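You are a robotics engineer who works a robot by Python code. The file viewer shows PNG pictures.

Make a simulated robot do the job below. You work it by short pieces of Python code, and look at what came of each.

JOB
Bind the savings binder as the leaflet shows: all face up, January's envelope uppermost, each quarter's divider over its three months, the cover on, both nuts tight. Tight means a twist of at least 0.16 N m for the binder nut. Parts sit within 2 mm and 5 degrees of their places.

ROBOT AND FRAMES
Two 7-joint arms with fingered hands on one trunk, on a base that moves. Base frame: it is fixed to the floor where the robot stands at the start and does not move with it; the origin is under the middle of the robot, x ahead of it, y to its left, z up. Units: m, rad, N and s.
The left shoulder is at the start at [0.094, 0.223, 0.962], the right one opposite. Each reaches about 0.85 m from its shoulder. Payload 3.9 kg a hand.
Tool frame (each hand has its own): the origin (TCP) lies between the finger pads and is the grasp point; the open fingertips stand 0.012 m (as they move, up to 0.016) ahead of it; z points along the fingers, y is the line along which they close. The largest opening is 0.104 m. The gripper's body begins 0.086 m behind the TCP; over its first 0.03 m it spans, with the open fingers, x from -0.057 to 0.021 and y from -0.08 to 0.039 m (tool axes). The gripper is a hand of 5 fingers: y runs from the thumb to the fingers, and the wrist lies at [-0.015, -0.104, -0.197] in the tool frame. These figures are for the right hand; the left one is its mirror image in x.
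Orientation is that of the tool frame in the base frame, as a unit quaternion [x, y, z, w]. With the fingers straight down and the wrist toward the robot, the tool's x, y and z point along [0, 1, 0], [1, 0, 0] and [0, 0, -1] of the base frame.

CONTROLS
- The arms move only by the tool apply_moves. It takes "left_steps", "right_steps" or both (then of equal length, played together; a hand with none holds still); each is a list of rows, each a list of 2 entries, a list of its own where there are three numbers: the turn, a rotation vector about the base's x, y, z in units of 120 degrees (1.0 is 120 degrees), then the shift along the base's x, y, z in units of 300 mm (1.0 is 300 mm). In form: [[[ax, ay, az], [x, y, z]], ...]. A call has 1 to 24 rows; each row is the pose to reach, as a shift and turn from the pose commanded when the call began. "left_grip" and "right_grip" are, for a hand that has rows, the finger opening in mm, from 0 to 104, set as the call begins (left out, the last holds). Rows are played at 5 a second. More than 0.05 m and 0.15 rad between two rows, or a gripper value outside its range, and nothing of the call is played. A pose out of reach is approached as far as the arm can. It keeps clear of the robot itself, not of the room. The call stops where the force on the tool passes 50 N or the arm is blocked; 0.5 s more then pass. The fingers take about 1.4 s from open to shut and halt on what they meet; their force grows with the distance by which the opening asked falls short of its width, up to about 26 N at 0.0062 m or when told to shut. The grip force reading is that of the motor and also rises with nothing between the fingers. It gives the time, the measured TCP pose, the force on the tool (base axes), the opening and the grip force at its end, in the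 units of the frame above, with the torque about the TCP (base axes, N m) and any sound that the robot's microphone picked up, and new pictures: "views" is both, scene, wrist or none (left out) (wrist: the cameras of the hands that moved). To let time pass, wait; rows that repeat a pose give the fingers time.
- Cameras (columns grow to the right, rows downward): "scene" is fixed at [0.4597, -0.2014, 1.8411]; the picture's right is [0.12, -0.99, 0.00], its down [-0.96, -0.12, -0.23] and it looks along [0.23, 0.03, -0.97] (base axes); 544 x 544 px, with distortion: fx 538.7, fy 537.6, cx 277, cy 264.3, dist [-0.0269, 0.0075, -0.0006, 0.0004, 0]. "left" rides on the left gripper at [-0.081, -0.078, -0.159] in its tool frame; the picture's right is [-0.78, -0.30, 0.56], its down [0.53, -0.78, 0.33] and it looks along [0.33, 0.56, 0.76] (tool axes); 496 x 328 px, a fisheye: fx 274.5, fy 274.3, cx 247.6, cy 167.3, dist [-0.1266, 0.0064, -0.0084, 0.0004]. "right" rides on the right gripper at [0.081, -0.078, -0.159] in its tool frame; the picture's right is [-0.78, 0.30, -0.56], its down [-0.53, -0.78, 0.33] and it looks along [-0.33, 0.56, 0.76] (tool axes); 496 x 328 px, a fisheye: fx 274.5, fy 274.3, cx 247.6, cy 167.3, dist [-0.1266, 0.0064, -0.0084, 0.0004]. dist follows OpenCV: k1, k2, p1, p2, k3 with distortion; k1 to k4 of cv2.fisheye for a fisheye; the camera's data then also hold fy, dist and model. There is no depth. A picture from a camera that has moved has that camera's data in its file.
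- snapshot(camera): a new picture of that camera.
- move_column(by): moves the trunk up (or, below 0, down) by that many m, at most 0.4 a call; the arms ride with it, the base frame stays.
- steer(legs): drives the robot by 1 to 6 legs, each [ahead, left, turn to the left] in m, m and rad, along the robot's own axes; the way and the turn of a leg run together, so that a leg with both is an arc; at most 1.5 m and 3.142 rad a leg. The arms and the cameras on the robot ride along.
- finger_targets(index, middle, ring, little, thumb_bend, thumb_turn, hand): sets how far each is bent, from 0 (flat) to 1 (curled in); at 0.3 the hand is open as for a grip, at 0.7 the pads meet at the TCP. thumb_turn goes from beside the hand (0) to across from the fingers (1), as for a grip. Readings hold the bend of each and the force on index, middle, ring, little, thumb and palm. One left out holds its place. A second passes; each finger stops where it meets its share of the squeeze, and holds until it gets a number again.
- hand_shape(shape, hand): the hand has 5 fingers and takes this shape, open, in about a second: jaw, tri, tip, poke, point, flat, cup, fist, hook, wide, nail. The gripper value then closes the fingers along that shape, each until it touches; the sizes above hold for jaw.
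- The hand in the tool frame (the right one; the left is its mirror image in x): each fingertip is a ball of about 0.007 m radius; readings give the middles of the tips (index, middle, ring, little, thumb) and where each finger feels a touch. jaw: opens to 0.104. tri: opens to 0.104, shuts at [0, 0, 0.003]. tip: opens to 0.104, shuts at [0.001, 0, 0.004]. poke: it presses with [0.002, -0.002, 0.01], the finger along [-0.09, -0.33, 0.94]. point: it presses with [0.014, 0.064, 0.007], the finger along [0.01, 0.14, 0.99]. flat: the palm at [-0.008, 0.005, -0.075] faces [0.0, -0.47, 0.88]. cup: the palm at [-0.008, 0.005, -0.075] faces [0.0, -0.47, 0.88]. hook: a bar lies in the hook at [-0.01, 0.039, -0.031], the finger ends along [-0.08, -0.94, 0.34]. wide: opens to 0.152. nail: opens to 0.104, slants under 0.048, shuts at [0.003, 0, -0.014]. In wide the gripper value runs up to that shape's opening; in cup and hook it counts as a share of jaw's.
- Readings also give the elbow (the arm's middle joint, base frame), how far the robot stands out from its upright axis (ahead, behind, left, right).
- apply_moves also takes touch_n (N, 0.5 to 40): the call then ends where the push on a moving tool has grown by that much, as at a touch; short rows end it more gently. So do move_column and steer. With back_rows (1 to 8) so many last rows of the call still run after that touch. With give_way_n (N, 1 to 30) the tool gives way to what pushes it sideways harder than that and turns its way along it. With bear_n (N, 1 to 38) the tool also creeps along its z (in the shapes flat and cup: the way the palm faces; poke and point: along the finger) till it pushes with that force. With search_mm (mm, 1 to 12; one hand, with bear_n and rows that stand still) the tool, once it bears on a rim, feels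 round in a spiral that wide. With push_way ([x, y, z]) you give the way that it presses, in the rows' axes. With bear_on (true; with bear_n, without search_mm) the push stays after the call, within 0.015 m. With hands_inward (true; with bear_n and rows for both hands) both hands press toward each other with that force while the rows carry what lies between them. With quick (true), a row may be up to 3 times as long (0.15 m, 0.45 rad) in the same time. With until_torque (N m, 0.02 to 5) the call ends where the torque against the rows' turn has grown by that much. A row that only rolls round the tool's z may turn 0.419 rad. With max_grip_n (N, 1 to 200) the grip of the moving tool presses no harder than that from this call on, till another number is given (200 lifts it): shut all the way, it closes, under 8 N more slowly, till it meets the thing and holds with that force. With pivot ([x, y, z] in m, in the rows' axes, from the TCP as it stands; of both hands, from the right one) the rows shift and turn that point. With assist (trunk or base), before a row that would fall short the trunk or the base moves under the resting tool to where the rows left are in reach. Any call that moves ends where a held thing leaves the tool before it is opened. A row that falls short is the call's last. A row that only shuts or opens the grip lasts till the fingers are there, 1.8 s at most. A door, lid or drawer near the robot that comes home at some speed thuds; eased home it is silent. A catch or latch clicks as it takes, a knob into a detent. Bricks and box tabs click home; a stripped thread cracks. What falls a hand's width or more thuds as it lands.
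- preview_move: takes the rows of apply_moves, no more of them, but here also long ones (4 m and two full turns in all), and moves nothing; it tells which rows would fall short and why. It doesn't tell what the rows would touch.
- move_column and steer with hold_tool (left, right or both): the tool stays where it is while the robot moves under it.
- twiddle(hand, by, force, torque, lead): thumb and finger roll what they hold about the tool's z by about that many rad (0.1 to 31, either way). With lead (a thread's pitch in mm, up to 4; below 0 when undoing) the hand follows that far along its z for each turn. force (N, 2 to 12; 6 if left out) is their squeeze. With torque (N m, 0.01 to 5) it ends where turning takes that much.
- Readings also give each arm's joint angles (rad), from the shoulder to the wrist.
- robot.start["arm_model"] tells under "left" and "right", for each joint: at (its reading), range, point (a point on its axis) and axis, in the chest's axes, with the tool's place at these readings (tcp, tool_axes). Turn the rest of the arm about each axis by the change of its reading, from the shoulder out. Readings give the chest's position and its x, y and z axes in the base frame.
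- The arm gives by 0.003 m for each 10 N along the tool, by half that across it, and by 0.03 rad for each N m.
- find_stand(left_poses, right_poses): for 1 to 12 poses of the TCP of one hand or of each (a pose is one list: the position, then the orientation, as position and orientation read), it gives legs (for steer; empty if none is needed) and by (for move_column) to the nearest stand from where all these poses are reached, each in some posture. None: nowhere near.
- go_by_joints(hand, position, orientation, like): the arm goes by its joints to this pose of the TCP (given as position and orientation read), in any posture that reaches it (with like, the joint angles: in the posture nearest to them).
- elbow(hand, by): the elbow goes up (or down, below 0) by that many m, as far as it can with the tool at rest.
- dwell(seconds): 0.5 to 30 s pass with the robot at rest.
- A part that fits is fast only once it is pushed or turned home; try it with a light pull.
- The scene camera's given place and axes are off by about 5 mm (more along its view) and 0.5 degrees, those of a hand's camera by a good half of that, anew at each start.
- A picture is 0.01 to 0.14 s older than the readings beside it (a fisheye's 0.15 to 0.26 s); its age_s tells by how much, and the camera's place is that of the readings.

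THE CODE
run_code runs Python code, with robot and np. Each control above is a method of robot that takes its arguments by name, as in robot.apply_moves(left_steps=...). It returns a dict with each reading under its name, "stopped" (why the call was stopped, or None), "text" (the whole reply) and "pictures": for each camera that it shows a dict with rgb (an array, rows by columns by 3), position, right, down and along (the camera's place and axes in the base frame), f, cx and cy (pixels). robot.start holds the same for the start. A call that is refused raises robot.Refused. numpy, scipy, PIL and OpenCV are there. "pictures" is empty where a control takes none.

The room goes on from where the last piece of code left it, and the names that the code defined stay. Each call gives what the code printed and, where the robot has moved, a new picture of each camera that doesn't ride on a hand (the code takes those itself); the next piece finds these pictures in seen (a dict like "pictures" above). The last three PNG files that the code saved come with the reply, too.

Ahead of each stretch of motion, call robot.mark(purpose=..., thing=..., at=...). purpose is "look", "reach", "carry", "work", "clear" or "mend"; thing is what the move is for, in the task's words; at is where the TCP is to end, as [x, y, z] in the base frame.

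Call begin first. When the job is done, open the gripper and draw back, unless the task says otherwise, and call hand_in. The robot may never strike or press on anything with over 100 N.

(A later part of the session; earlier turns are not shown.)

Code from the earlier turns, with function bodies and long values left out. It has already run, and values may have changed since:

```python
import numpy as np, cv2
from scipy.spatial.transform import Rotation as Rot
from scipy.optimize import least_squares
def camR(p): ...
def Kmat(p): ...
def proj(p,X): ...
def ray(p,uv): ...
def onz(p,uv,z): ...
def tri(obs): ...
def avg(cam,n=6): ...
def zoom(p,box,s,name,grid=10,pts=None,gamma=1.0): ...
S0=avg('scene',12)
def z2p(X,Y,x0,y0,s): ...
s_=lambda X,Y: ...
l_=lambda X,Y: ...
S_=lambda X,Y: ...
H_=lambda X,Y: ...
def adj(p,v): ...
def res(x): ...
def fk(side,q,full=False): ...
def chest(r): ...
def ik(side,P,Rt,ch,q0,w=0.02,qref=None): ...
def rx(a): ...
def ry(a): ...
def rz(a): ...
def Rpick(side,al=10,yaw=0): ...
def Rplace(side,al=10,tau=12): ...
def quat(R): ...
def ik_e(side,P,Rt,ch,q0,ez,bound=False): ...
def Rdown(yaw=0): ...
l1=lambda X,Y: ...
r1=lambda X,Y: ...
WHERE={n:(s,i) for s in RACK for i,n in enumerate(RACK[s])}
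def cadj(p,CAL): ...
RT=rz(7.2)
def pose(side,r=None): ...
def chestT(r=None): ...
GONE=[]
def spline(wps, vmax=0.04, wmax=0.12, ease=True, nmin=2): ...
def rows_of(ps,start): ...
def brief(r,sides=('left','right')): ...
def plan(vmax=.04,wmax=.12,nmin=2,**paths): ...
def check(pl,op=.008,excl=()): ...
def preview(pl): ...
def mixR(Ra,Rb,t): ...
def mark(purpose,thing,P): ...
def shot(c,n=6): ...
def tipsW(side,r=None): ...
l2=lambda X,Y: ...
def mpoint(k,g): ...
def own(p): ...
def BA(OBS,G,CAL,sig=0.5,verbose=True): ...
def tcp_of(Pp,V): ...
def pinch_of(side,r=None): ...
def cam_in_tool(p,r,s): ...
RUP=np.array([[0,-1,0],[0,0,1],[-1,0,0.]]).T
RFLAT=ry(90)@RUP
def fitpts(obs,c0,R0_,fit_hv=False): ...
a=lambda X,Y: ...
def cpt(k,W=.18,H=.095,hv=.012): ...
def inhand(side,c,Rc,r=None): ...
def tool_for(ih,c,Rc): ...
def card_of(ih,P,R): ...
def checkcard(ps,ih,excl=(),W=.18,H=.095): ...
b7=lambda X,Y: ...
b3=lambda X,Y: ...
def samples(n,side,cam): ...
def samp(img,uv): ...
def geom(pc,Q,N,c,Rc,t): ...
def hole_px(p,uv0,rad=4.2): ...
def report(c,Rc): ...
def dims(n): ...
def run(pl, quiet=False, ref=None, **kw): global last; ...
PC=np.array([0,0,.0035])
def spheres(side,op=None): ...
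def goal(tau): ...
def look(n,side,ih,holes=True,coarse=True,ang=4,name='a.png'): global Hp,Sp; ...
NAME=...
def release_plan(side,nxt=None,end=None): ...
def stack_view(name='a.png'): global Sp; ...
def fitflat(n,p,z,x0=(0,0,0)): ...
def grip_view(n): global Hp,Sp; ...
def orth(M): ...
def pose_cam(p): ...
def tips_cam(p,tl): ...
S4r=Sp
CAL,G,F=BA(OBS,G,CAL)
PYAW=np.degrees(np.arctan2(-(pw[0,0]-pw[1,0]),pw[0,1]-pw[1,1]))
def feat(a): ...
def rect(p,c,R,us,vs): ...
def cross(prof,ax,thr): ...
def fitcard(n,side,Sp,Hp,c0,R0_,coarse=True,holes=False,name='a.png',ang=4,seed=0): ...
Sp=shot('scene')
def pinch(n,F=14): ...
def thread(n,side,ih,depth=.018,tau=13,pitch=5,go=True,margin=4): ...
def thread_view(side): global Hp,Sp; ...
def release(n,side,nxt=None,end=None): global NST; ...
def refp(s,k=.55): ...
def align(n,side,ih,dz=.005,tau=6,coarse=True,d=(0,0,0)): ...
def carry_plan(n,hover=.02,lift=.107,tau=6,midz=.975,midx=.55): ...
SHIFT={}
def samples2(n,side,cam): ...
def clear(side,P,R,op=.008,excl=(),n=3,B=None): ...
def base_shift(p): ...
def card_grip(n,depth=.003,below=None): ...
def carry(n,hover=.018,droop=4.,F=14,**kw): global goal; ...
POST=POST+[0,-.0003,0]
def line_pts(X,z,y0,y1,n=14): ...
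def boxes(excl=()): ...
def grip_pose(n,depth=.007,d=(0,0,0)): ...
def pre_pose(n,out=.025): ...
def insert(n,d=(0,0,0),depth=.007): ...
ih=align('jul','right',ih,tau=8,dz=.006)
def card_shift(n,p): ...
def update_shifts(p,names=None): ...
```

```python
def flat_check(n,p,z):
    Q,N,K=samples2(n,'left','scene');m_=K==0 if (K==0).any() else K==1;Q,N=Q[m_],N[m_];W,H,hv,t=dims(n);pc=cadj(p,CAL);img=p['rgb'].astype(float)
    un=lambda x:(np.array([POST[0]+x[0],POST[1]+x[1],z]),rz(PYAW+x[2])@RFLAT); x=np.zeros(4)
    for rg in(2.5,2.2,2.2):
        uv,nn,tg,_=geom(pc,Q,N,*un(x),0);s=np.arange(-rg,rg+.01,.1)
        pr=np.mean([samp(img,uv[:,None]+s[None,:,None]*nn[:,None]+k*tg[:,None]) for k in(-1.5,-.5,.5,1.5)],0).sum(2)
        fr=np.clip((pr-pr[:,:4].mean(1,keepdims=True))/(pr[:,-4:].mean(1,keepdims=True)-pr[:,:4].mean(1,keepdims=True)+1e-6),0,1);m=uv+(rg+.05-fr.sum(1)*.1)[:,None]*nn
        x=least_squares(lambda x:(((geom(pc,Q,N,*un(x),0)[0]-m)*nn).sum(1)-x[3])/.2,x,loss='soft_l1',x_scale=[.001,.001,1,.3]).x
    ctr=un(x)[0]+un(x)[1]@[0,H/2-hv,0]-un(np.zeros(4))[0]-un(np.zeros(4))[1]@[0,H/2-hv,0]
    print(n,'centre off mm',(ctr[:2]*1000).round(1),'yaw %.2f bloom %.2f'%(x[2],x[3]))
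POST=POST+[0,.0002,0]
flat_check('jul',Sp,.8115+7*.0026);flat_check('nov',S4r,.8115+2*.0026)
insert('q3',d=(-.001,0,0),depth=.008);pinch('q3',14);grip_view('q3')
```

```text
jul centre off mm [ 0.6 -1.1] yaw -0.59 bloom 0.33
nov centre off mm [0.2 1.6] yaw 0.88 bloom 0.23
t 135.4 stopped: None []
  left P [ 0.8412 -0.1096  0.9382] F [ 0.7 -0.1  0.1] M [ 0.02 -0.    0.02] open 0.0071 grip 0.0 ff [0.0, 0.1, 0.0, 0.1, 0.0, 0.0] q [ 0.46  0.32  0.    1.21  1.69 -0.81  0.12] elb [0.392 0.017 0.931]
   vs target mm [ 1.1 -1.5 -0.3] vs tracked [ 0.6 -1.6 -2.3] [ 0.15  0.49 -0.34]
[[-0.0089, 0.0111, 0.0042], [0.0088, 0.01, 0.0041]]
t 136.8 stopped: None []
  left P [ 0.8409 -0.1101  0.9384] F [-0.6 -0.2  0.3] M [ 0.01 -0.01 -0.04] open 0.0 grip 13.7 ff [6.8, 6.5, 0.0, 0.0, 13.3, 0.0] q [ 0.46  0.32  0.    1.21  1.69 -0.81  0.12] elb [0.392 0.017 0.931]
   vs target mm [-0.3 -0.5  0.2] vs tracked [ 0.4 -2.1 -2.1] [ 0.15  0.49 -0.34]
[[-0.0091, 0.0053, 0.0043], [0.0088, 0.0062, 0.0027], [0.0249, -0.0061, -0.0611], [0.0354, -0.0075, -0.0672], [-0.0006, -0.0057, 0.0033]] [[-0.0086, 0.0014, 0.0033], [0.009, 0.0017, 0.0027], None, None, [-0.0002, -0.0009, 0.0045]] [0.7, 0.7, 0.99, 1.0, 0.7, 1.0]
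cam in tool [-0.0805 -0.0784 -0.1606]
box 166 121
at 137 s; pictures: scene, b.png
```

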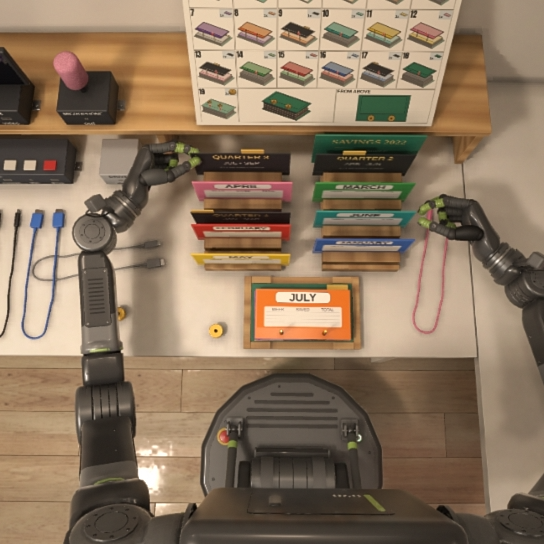

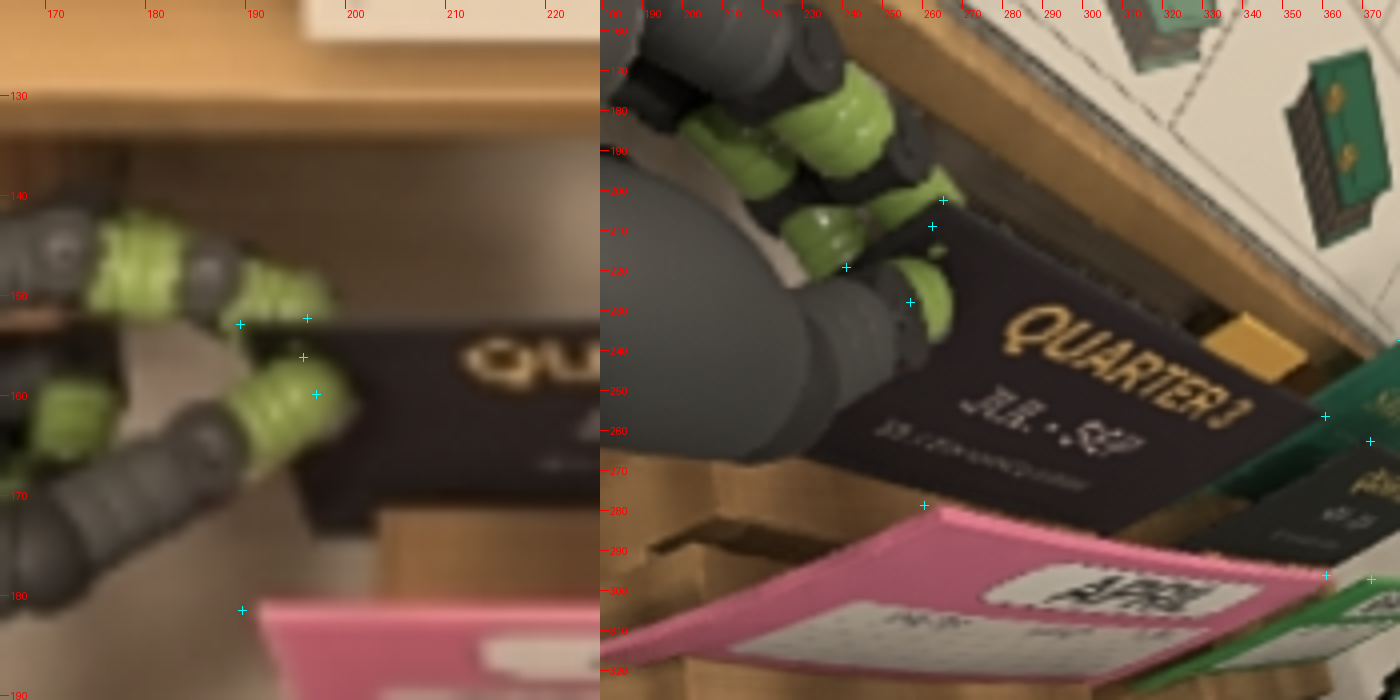

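```python
def carry_plan(n,hover=.02,lift=.107,tau=6,midz=.975,midx=.55,lean=0):
    s=WHERE[n][0];sg=1 if s=='left' else -1;W,H,hv,t=dims(n)
    P,R=pose(s);top=(RT.T@mpoint(n+'_tl',G)+RT.T@mpoint(n+'_tr',G))/2+SHIFT.get(n,0)
    c0=top+[-t/2,0,-H+hv];c0[0]=P[0]-t/2+(R@PC)[0]
    if n not in GONE:GONE.append(n)
    ih=inhand(s,c0,RUP);Pe,Re=tool_for(ih,POST+[0,0,hover],goal(tau))
    P1=P+[-2*lean,0,lift];mid=np.array([midx*Pe[0]+(1-midx)*P1[0],.5*P1[1]+.5*Pe[1],max(P1[2]-.03,midz)])
    pl=plan(vmax=.036,wmax=.125,**{s:([(P+[-lean,0,.012],R)] if lean else [])+[(P+[-2*lean,0,lift*.85],R),(P1+[-.012,-sg*.003,.004],mixR(R,Re,.1)),(mid,mixR(R,Re,.6)),(Pe+[0,0,.015],Re),(Pe,Re)]})
    check(pl);checkcard(pl[s],ih,W=W,H=H);return pl,ih
ih=carry('q3',lift=.1,droop=10,lean=.002,hover=.02)
```

```text
left 18 rows; min clearance (np.float64(4.9), 'shelf', 7, 0) end [(np.float64(24.8), 'stack', 7), (np.float64(29.1), 'tray', 7), (np.float64(36.1), 'nutA', 19)]
card clearance [(44, 'apr'), (43, 'apr'), (43, 'apr'), (40, 'apr'), (31, 'apr'), (25, 'apr'), (35, 'q1'), (28, 'q1'), (43, 'q1'), (58, 'feb'), (60, 'may'), (71, 'may'), (79, 'may'), (74, 'may'), (63, 'may'), (58, 'may'), (46, 'posts'), (28, 'posts')]
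t 141.4 stopped: None []
  left P [ 0.6    -0.2237  0.8949] F [ 0.2  0.5 -0.7] M [0.04 0.01 0.  ] open 0.0 grip 13.5 ff [6.7, 6.5, 0.0, 0.1, 13.1, 0.1] q [ 0.24  0.63 -0.36  1.92  1.41 -1.36  2.  ] elb [0.321 0.104 0.944]
   vs target mm [-0.2  1.8  1.7] vs tracked [ 0.2 -0.3 -0.4] [-0.17  0.13 -0.01]
[[-0.0091, 0.0053, 0.0043], [0.01, 0.0059, 0.0033]]
fit ['scene 58/58 med 0.10', '[0.15, 0.07, -0.06, -0.01, None, None, None, None]', 'left 44/45 med 0.20'] pinch in card mm [-81.7  65.   -1.6]
holes - post tips (mm): L [-1.   0.8 22.2] R [-0.1  0.9 19.6] rot vs flat [ 2.  -7.5  0.5]
in-hand change mm [0.8 1.4 0.6] deg [-1.9 -0.2  1. ]
at 141 s; pictures: scene, a.png
```

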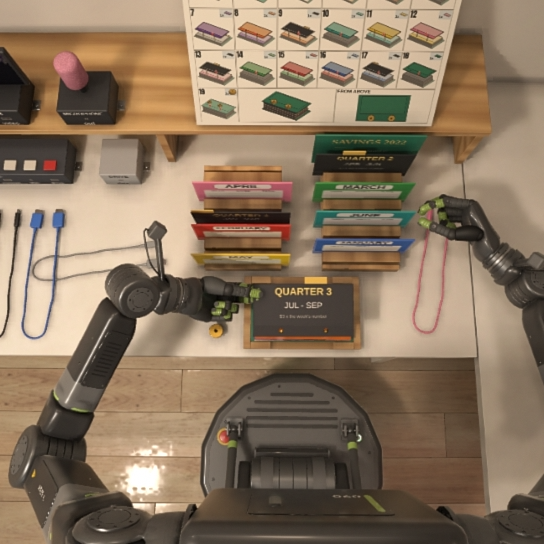

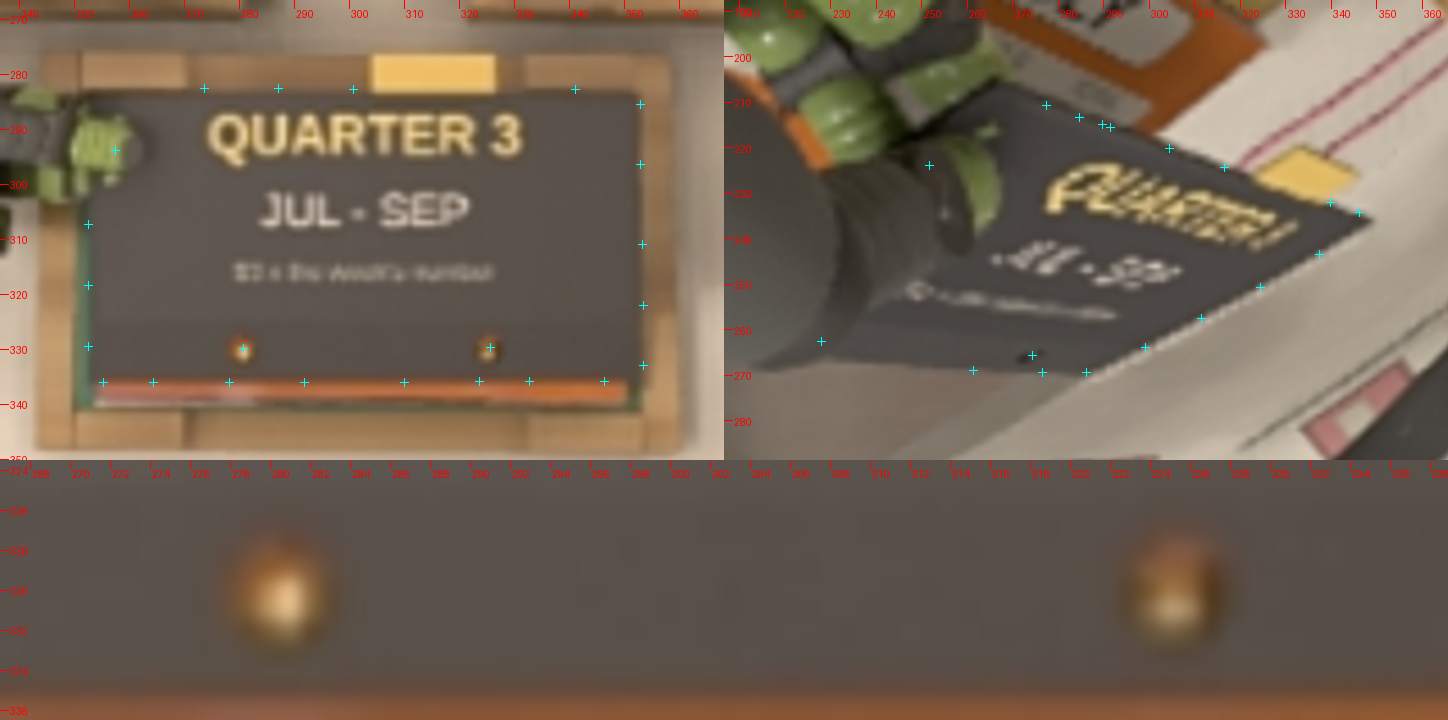

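```python
def align(n,side,ih,dz=.005,tau=6,coarse=True,d=(0,0,0),pitch=0):
    sg=1 if side=='left' else -1
    pl=plan(vmax=.006,wmax=.03,**{side:[tool_for(ih,POST+[0,0,dz]+np.array(d),rx(sg*pitch)@goal(tau))]});check(pl)
    r=run(pl,ref=refp(side));print(r[side+'_fingertips'][:2])
    return look(n,side,ih,holes=False,coarse=coarse,ang=2)
ih=align('q3','left',ih,tau=9,dz=.0055,pitch=1)
```

```text
left 3 rows; min clearance (np.float64(14.2), 'stack', 6, 2) end [(np.float64(14.2), 'stack', 6), (np.float64(15.3), 'tray', 7), (np.float64(21.8), 'nutA', 19)]
t 142.4 stopped: None []
  left P [ 0.6023 -0.2257  0.8799] F [0.3 0.9 0.4] M [-0.01  0.03 -0.02] open 0.0 grip 14.2 ff [7.7, 6.0, 0.1, 0.0, 13.6, 0.0] q [ 0.22  0.61 -0.37  1.88  1.4  -1.33  1.92] elb [0.316 0.095 0.938]
   vs target mm [ 1.  -0.6  0. ] vs tracked [ 0.7 -0.7 -1.2] [-0.06  0.47  0.11]
[[-0.0092, 0.005, 0.0039], [0.0095, 0.0061, 0.0022]]
fit ['scene 58/58 med 0.14', '[0.14, 0.14, 0.7, -0.02, None, None, None, None]', 'left 45/45 med 0.36'] pinch in card mm [-81.5  63.8  -2.7]
holes - post tips (mm): L [ 2.4 -1.6  4.2] R [ 3.9 -1.6  2.4] rot vs flat [  1.3 -11.2   0.9]
in-hand change mm [-1.7  2.7  0.9] deg [-0.5 -1.   2.5]
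at 142 s; pictures: scene, a.png
```

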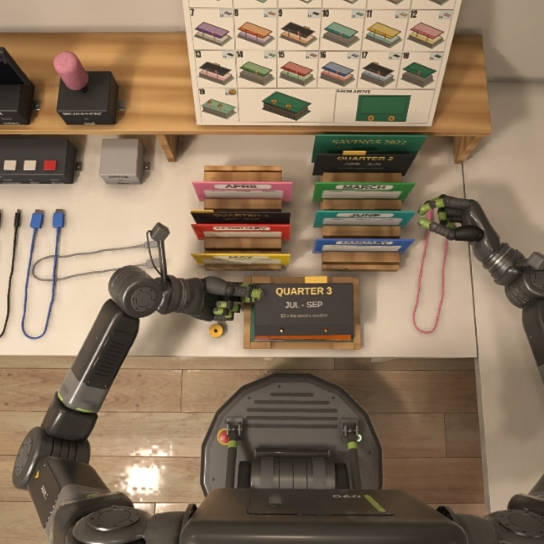

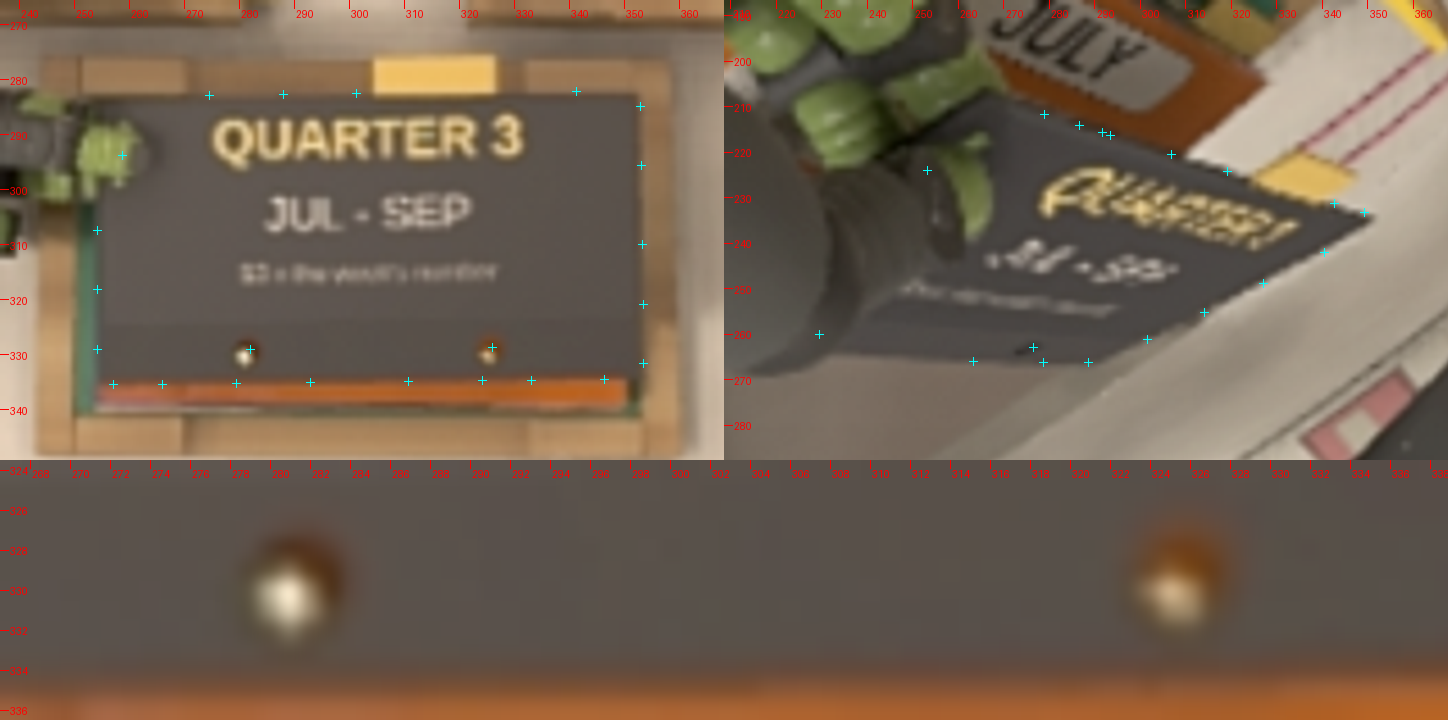

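```python
import inspect
ih=align('q3','left',ih,tau=10,dz=.0055,pitch=1)
```

```text
left 2 rows; min clearance (np.float64(14.5), 'stack', 6, 0) end [(np.float64(14.8), 'stack', 6), (np.float64(15.7), 'tray', 7), (np.float64(23.0), 'nutA', 19)]
t 143.2 stopped: None []
  left P [ 0.6013 -0.2252  0.8806] F [-0.2  0.6 -1.1] M [ 0.01 -0.01 -0.04] open 0.0 grip 14.0 ff [7.1, 6.4, 0.0, 0.0, 13.3, 0.0] q [ 0.23  0.61 -0.37  1.86  1.42 -1.35  1.91] elb [0.318 0.097 0.94 ]
   vs target mm [ 0.5 -0.1  0.2] vs tracked [ 0.3 -0.4 -1.4] [-0.16 -0.09 -0.11]
[[-0.0081, 0.0046, 0.0043], [0.0095, 0.0061, 0.0022]]
fit ['scene 58/58 med 0.16', '[-0.47, -0.0, 0.07, 0.14, None, None, None, None]', 'left 44/45 med 0.40'] pinch in card mm [-81.1  63.   -3. ]
holes - post tips (mm): L [ 1.2 -0.1  4.2] R [ 1.6 -0.1  1.7] rot vs flat [  1.8 -10.6   0.1]
in-hand change mm [-0.9  2.4  0.3] deg [-0.9 -0.4 -0. ]
at 143 s; pictures: scene, a.png
```

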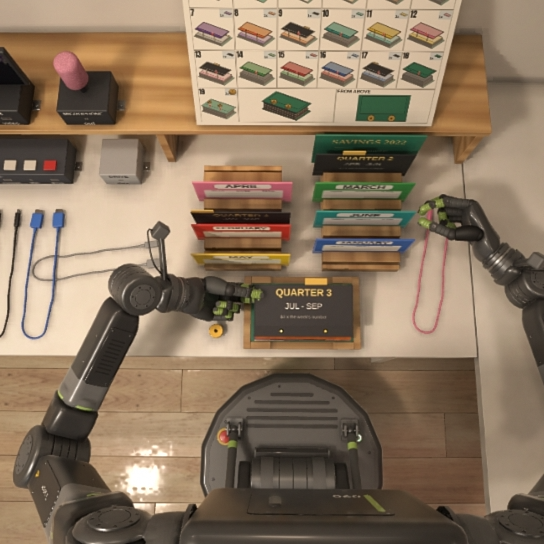

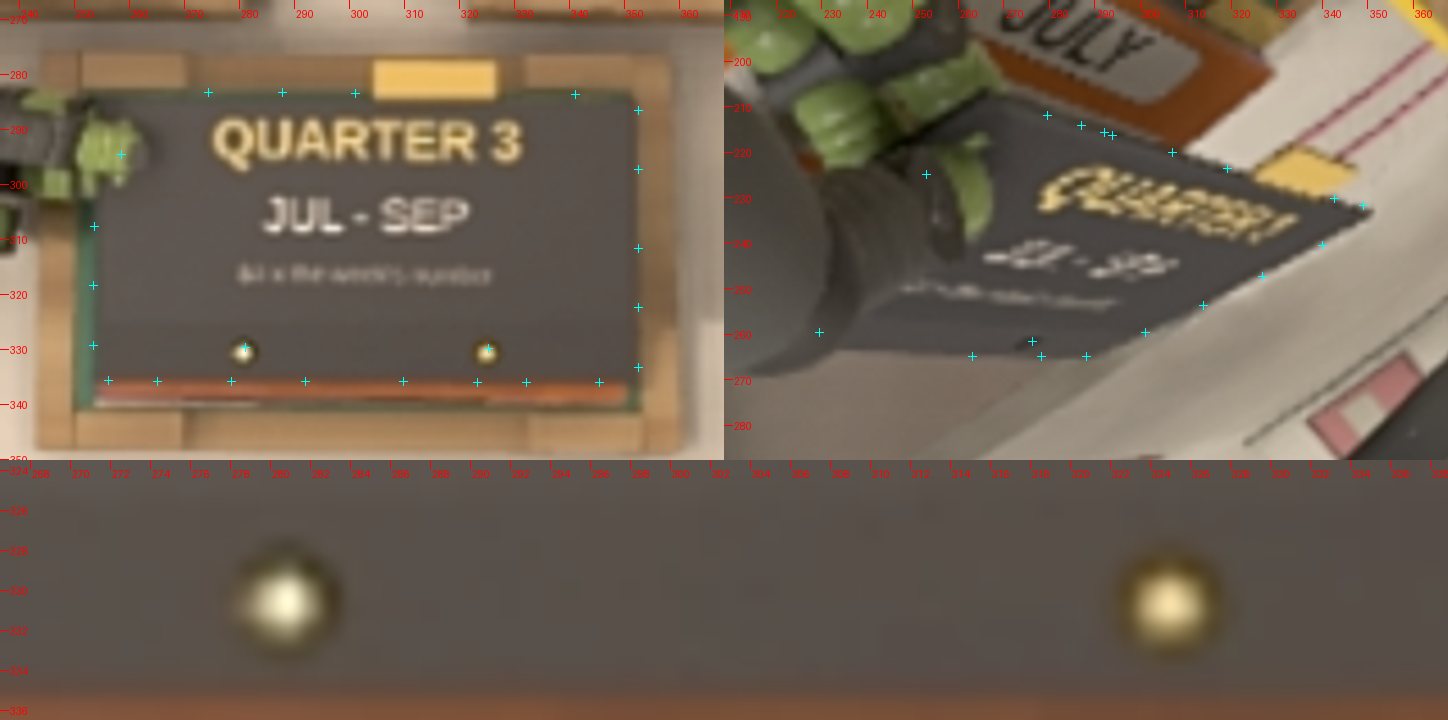

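```python
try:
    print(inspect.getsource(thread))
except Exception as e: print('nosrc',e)
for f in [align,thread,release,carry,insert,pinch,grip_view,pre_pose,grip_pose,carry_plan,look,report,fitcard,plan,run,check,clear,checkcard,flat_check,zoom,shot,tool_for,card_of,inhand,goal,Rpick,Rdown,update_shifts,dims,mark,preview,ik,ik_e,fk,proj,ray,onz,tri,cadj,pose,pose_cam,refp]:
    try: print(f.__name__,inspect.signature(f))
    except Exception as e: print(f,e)
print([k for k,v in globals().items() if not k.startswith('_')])
s=shot('scene',6)
import cv2
from PIL import Image
im=s['rgb'].astype(np.float32)
a=np.concatenate([im[322:340,271:291],im[322:340,315:335]],1)
a=np.clip((a-40)/(130-40),0,1)*255
Image.fromarray(cv2.resize(a.astype(np.uint8),None,fx=30,fy=30,interpolation=cv2.INTER_CUBIC)).save('a.png')
```

```text
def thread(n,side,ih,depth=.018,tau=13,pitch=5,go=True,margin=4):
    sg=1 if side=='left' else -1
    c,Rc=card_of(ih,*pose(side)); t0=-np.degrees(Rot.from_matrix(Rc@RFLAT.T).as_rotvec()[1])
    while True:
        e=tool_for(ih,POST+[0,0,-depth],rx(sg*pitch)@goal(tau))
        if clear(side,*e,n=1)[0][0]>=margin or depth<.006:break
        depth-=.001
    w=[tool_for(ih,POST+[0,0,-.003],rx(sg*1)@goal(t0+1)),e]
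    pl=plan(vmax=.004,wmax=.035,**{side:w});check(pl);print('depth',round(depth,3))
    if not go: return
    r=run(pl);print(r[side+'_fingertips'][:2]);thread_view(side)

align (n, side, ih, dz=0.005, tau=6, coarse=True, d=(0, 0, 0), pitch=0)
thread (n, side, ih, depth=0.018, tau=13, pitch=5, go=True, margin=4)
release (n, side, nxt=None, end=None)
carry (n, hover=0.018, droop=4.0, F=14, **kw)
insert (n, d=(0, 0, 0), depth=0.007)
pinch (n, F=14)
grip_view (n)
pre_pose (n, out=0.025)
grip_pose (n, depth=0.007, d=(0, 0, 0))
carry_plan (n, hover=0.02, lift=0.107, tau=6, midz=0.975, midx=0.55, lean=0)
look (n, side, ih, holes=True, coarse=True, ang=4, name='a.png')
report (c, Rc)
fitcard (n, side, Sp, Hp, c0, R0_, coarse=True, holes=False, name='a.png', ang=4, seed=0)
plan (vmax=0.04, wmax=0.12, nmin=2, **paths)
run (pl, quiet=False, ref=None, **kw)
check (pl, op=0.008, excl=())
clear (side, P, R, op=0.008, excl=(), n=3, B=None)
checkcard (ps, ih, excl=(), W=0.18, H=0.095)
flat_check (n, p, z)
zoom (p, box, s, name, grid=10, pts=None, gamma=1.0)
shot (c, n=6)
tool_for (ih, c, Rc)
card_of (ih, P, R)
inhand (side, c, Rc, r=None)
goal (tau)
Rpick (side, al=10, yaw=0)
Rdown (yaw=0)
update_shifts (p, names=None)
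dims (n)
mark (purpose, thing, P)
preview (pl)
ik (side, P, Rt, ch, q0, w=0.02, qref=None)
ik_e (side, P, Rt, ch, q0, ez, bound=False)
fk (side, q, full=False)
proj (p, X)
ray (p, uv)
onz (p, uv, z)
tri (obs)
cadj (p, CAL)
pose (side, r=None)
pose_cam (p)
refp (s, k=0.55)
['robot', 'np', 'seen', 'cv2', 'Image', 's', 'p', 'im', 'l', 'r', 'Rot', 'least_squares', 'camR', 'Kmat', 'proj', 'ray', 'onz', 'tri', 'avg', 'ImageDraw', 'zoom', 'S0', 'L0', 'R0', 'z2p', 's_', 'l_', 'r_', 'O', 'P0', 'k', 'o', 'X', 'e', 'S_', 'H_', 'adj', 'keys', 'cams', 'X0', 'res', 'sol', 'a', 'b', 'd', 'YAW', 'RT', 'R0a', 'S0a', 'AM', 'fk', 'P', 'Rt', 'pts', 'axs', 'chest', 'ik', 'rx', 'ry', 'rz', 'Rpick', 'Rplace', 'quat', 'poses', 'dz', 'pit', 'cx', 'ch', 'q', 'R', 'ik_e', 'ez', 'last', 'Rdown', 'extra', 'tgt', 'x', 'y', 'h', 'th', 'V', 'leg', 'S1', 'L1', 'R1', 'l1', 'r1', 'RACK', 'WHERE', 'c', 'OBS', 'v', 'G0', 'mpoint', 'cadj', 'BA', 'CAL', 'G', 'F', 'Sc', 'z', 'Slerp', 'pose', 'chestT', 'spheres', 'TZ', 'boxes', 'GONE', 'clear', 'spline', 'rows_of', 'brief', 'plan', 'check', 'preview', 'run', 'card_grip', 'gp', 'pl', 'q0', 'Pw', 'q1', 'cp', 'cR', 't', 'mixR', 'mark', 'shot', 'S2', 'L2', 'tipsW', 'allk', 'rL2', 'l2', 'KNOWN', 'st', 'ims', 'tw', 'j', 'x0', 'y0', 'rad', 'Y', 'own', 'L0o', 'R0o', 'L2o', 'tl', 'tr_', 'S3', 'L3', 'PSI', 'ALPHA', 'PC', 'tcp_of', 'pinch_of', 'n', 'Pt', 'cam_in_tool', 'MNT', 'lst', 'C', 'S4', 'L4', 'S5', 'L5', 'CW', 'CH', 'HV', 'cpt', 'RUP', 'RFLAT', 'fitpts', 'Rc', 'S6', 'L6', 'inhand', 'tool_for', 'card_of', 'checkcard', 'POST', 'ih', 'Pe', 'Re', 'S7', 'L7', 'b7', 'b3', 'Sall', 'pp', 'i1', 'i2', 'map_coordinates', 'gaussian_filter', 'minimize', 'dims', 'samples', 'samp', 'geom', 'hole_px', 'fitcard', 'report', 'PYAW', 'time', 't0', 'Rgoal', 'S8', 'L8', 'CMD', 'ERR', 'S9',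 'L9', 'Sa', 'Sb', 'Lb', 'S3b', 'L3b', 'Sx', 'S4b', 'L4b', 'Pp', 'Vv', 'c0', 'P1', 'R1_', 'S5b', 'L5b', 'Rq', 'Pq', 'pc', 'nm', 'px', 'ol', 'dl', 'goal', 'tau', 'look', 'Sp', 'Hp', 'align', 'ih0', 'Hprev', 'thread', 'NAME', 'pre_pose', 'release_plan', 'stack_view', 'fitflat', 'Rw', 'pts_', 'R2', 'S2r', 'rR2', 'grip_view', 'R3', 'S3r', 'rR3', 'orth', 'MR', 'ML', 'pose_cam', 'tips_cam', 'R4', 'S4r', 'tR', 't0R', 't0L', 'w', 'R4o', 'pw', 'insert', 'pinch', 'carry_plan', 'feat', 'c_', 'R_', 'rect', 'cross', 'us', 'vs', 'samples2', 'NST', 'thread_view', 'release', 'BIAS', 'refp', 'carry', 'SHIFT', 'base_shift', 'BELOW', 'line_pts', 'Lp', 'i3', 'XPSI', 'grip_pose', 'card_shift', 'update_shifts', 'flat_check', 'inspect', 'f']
at 143 s; pictures: a.png
```

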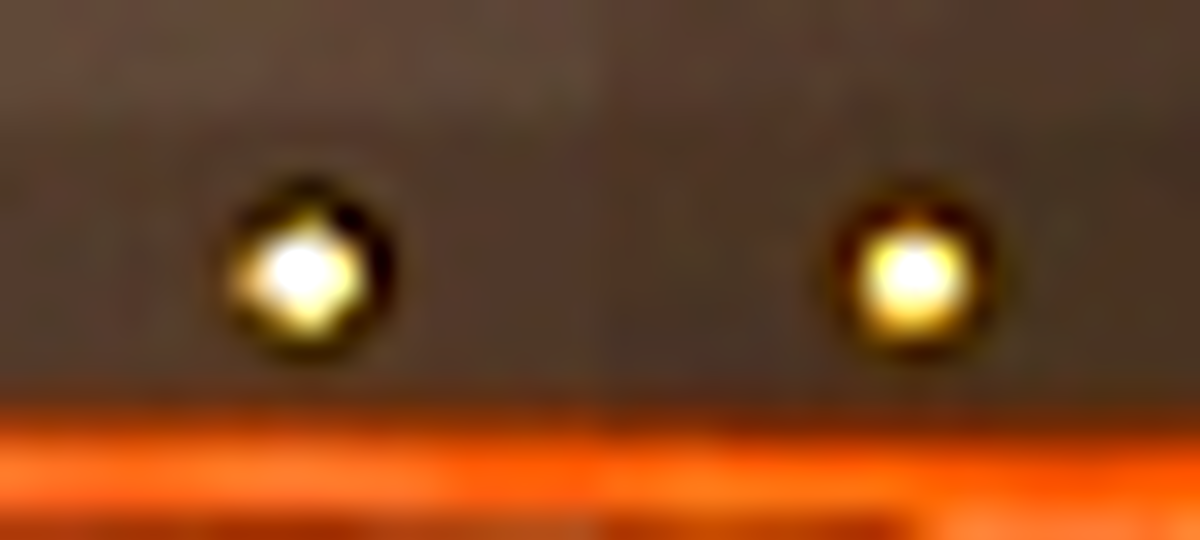

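```python
ih2=look('q3','left',ih,coarse=False)
```

```text
fit ['scene 58/58 med 0.16', '[-0.51, -0.0, 0.08, 0.12, None, None, None, None]', 'left 44/45 med 0.40'] pinch in card mm [-81.1  63.   -3. ]
holes - post tips (mm): L [ 1.2 -0.1  4.2] R [ 1.6 -0.1  1.7] rot vs flat [  1.8 -10.7   0.1]
in-hand change mm [-0.  0.  0.] deg [-0.  0.  0.]
at 143 s; pictures: a.png
```

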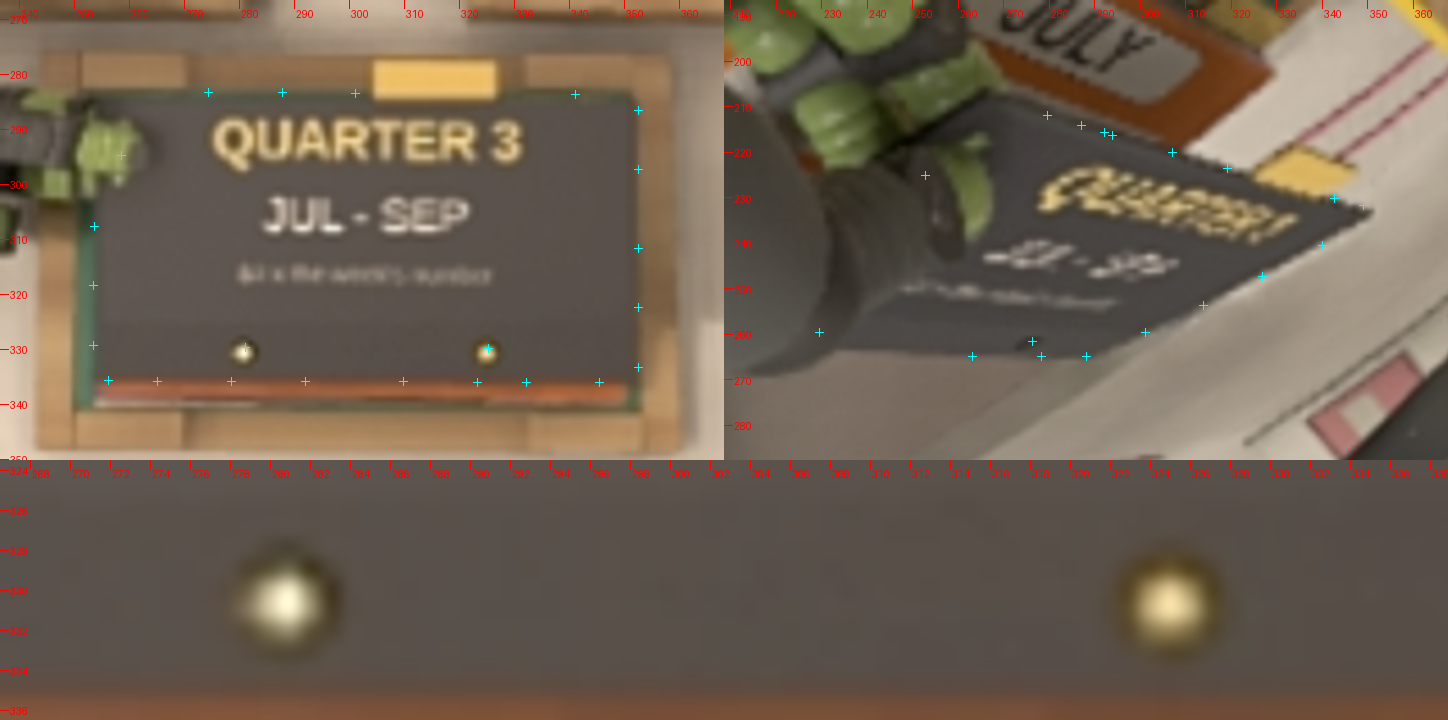

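```python
def thread(n,side,ih,depth=.018,tau=13,pitch=5,go=True,margin=4,k=1.):
    sg=1 if side=='left' else -1
    c,Rc=card_of(ih,*pose(side)); t0=-np.degrees(Rot.from_matrix(Rc@RFLAT.T).as_rotvec()[1])
    while True:
        e=tool_for(ih,POST+[0,0,-depth],rx(sg*pitch)@goal(tau))
        if clear(side,*e,n=1)[0][0]>=margin or depth<.006:break
        depth-=.001
    w=[tool_for(ih,POST+[0,0,-.003],rx(sg*1)@goal(t0+1)),e]
    pl=plan(vmax=.004,wmax=.035,**{side:w})
    if np.linalg.norm((c-POST)[:2])>.0007:
        P0_,R0_=tool_for(ih,np.r_[POST[:2],c[2]-.0005],rx(sg*1)@goal(t0));pl[side]=[(P0_,R0_)]+[p for p in pl[side]]
        pl[side][1]=(np.r_[w[0][0][:2]*.5+P0_[:2]*.5,pl[side][1][0][2]],mixR(R0_,w[0][1],.5)) if pl[side][1][0][2]>w[0][0][2] else pl[side][1]
    check(pl);print('depth',round(depth,3),[((card_of(ih,*p)[0]-POST)*1000).round(1).tolist() for p in pl[side]])
    if not go: return
    r=run(pl);print(r[side+'_fingertips'][:2]);thread_view(side)
ih=ih2
thread('q3','left',ih,tau=14,pitch=5)
```

```text
left 5 rows; min clearance (np.float64(4.8), 'stack', 6, 4) end [(np.float64(4.8), 'stack', 6), (np.float64(7.3), 'tray', 7), (np.float64(16.8), 'nutA', 19)]
depth 0.016 [[0.0, 0.0, 2.5], [-0.0, 0.0, -0.1], [-0.1, -0.0, -4.6], [-0.2, -0.1, -10.6], [-0.0, 0.0, -16.0]]
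t 145.0 stopped: None []
  left P [ 0.5993 -0.2251  0.8696] F [ 0.7 -0.1  0.1] M [-0.02  0.02  0.01] open 0.0 grip 13.9 ff [7.8, 4.9, 0.0, 0.0, 13.0, 0.0] q [ 0.22  0.62 -0.39  1.89  1.35 -1.33  1.89] elb [0.316 0.099 0.94 ]
   vs target mm [-0.3  1.5 -0.5] vs tracked [-0.   1.1 -1.9] [-0.15  0.21 -0.22]
[[-0.0076, 0.0072, 0.0033], [0.0092, 0.0045, 0.0034]]
at 145 s; pictures: scene, a.png
```

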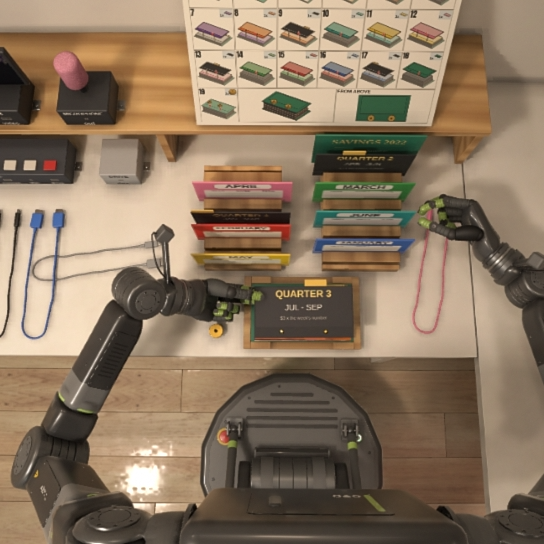

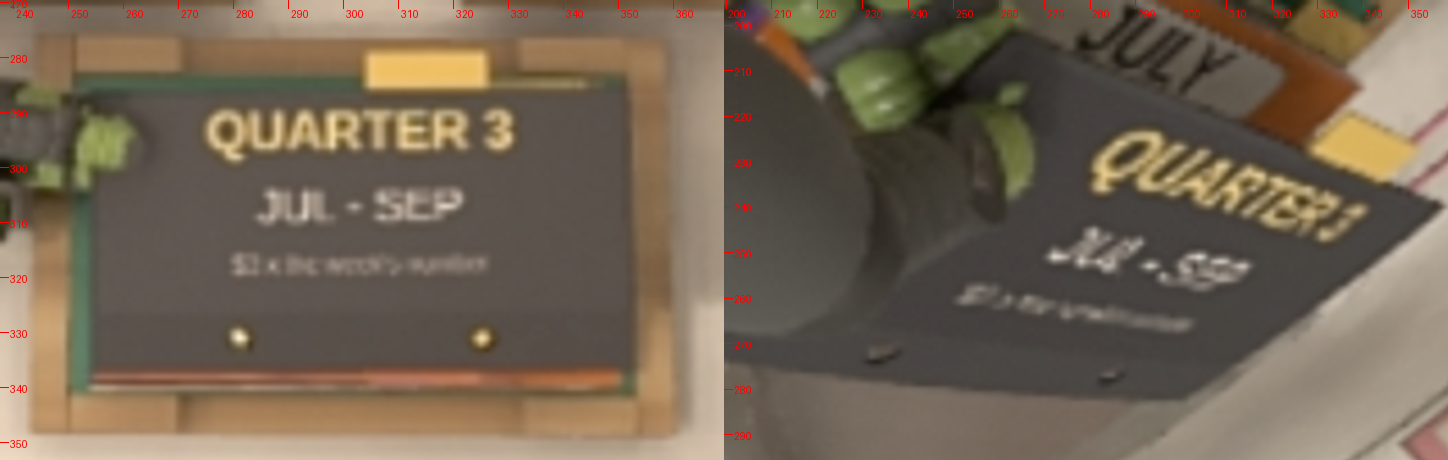

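```python
ih2=look('q3','left',ih,coarse=True,ang=8)
Hp=shot('left',8)
tp=np.array([POST+[0,.04,0],POST-[0,.04,0],POST+[0,.04,-.01],POST-[0,.04,.01]])
zoom(Hp,(215,255,305,295),14,'b.png',pts=proj(cadj(Hp,CAL),tp@RT.T),gamma=.6)
```

```text
fit ['scene 49/58 med 0.07', '[0.65, 0.05, -0.02, -0.02, None, None, None, None]', 'left 39/45 med 0.16'] pinch in card mm [-82.1  65.2  -1.7]
holes - post tips (mm): L [-1.2 -0.5  3.3] R [-0.7 -0.5  4.9] rot vs flat [-1.1 -3.1  0.4]
in-hand change mm [ -3.4 -20.1  -0.2] deg [  7.  -1. -10.]
at 145 s; pictures: a.png, b.png
```

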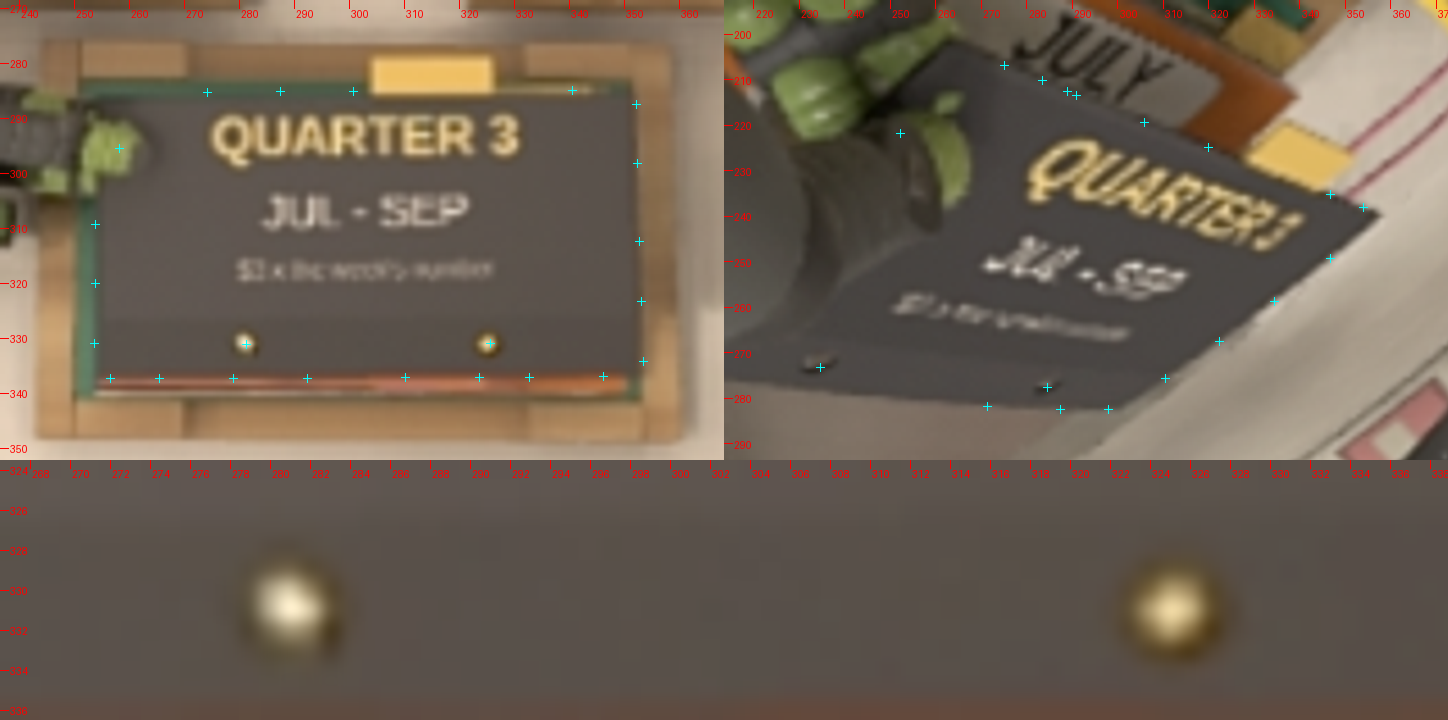

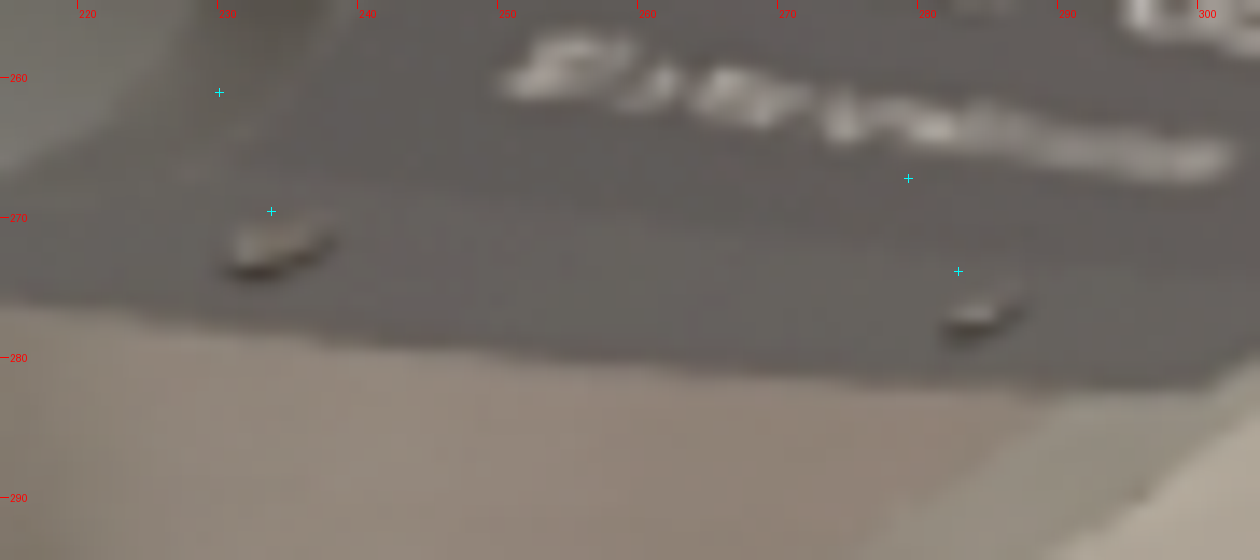

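```python
P,R=pose('left')
mark('mend',NAME['q3'],P+[.0012,.0005,0])
r=run({'left':[(P+[.0006,.0003,0],R),(P+[.0012,.0005,0],R)]})
print((pose('left')[0]-P)*1000,r['left_fingertips'][:2])
ih3=look('q3','left',ih2,coarse=True,ang=8)
zoom(Hp,(200,235,310,295),11,'b.png',gamma=.6)
```

```text
t 145.7 stopped: None []
  left P [ 0.5995 -0.2249  0.8692] F [ 0.7 -0.9  0.1] M [-0.01 -0.01  0.  ] open 0.0 grip 14.5 ff [6.3, 6.4, 0.1, 0.0, 12.4, 0.1] q [ 0.23  0.62 -0.39  1.88  1.35 -1.33  1.89] elb [0.316 0.098 0.94 ]
   vs target mm [-1.  -0.3 -0.4] vs tracked [-1.   0.8 -2.3] [-0.14  0.22 -0.38]
[ 0.22348959  0.17335629 -0.4       ] [[-0.009, 0.0059, 0.0047], [0.0078, 0.0063, 0.004]]
fit ['scene 50/58 med 0.17', '[1.32, 0.02, 0.16, 0.31, None, None, None, None]', 'left 39/45 med 0.30'] pinch in card mm [-80.7  65.5  -1.1]
holes - post tips (mm): L [-1.   0.3  1.8] R [-1.5  0.4  5.6] rot vs flat [-2.8 -4.8 -0.3]
in-hand change mm [ 0.3 -0.  -0.5] deg [1.5 0.1 1.9]
at 146 s; pictures: scene, a.png, b.png
```

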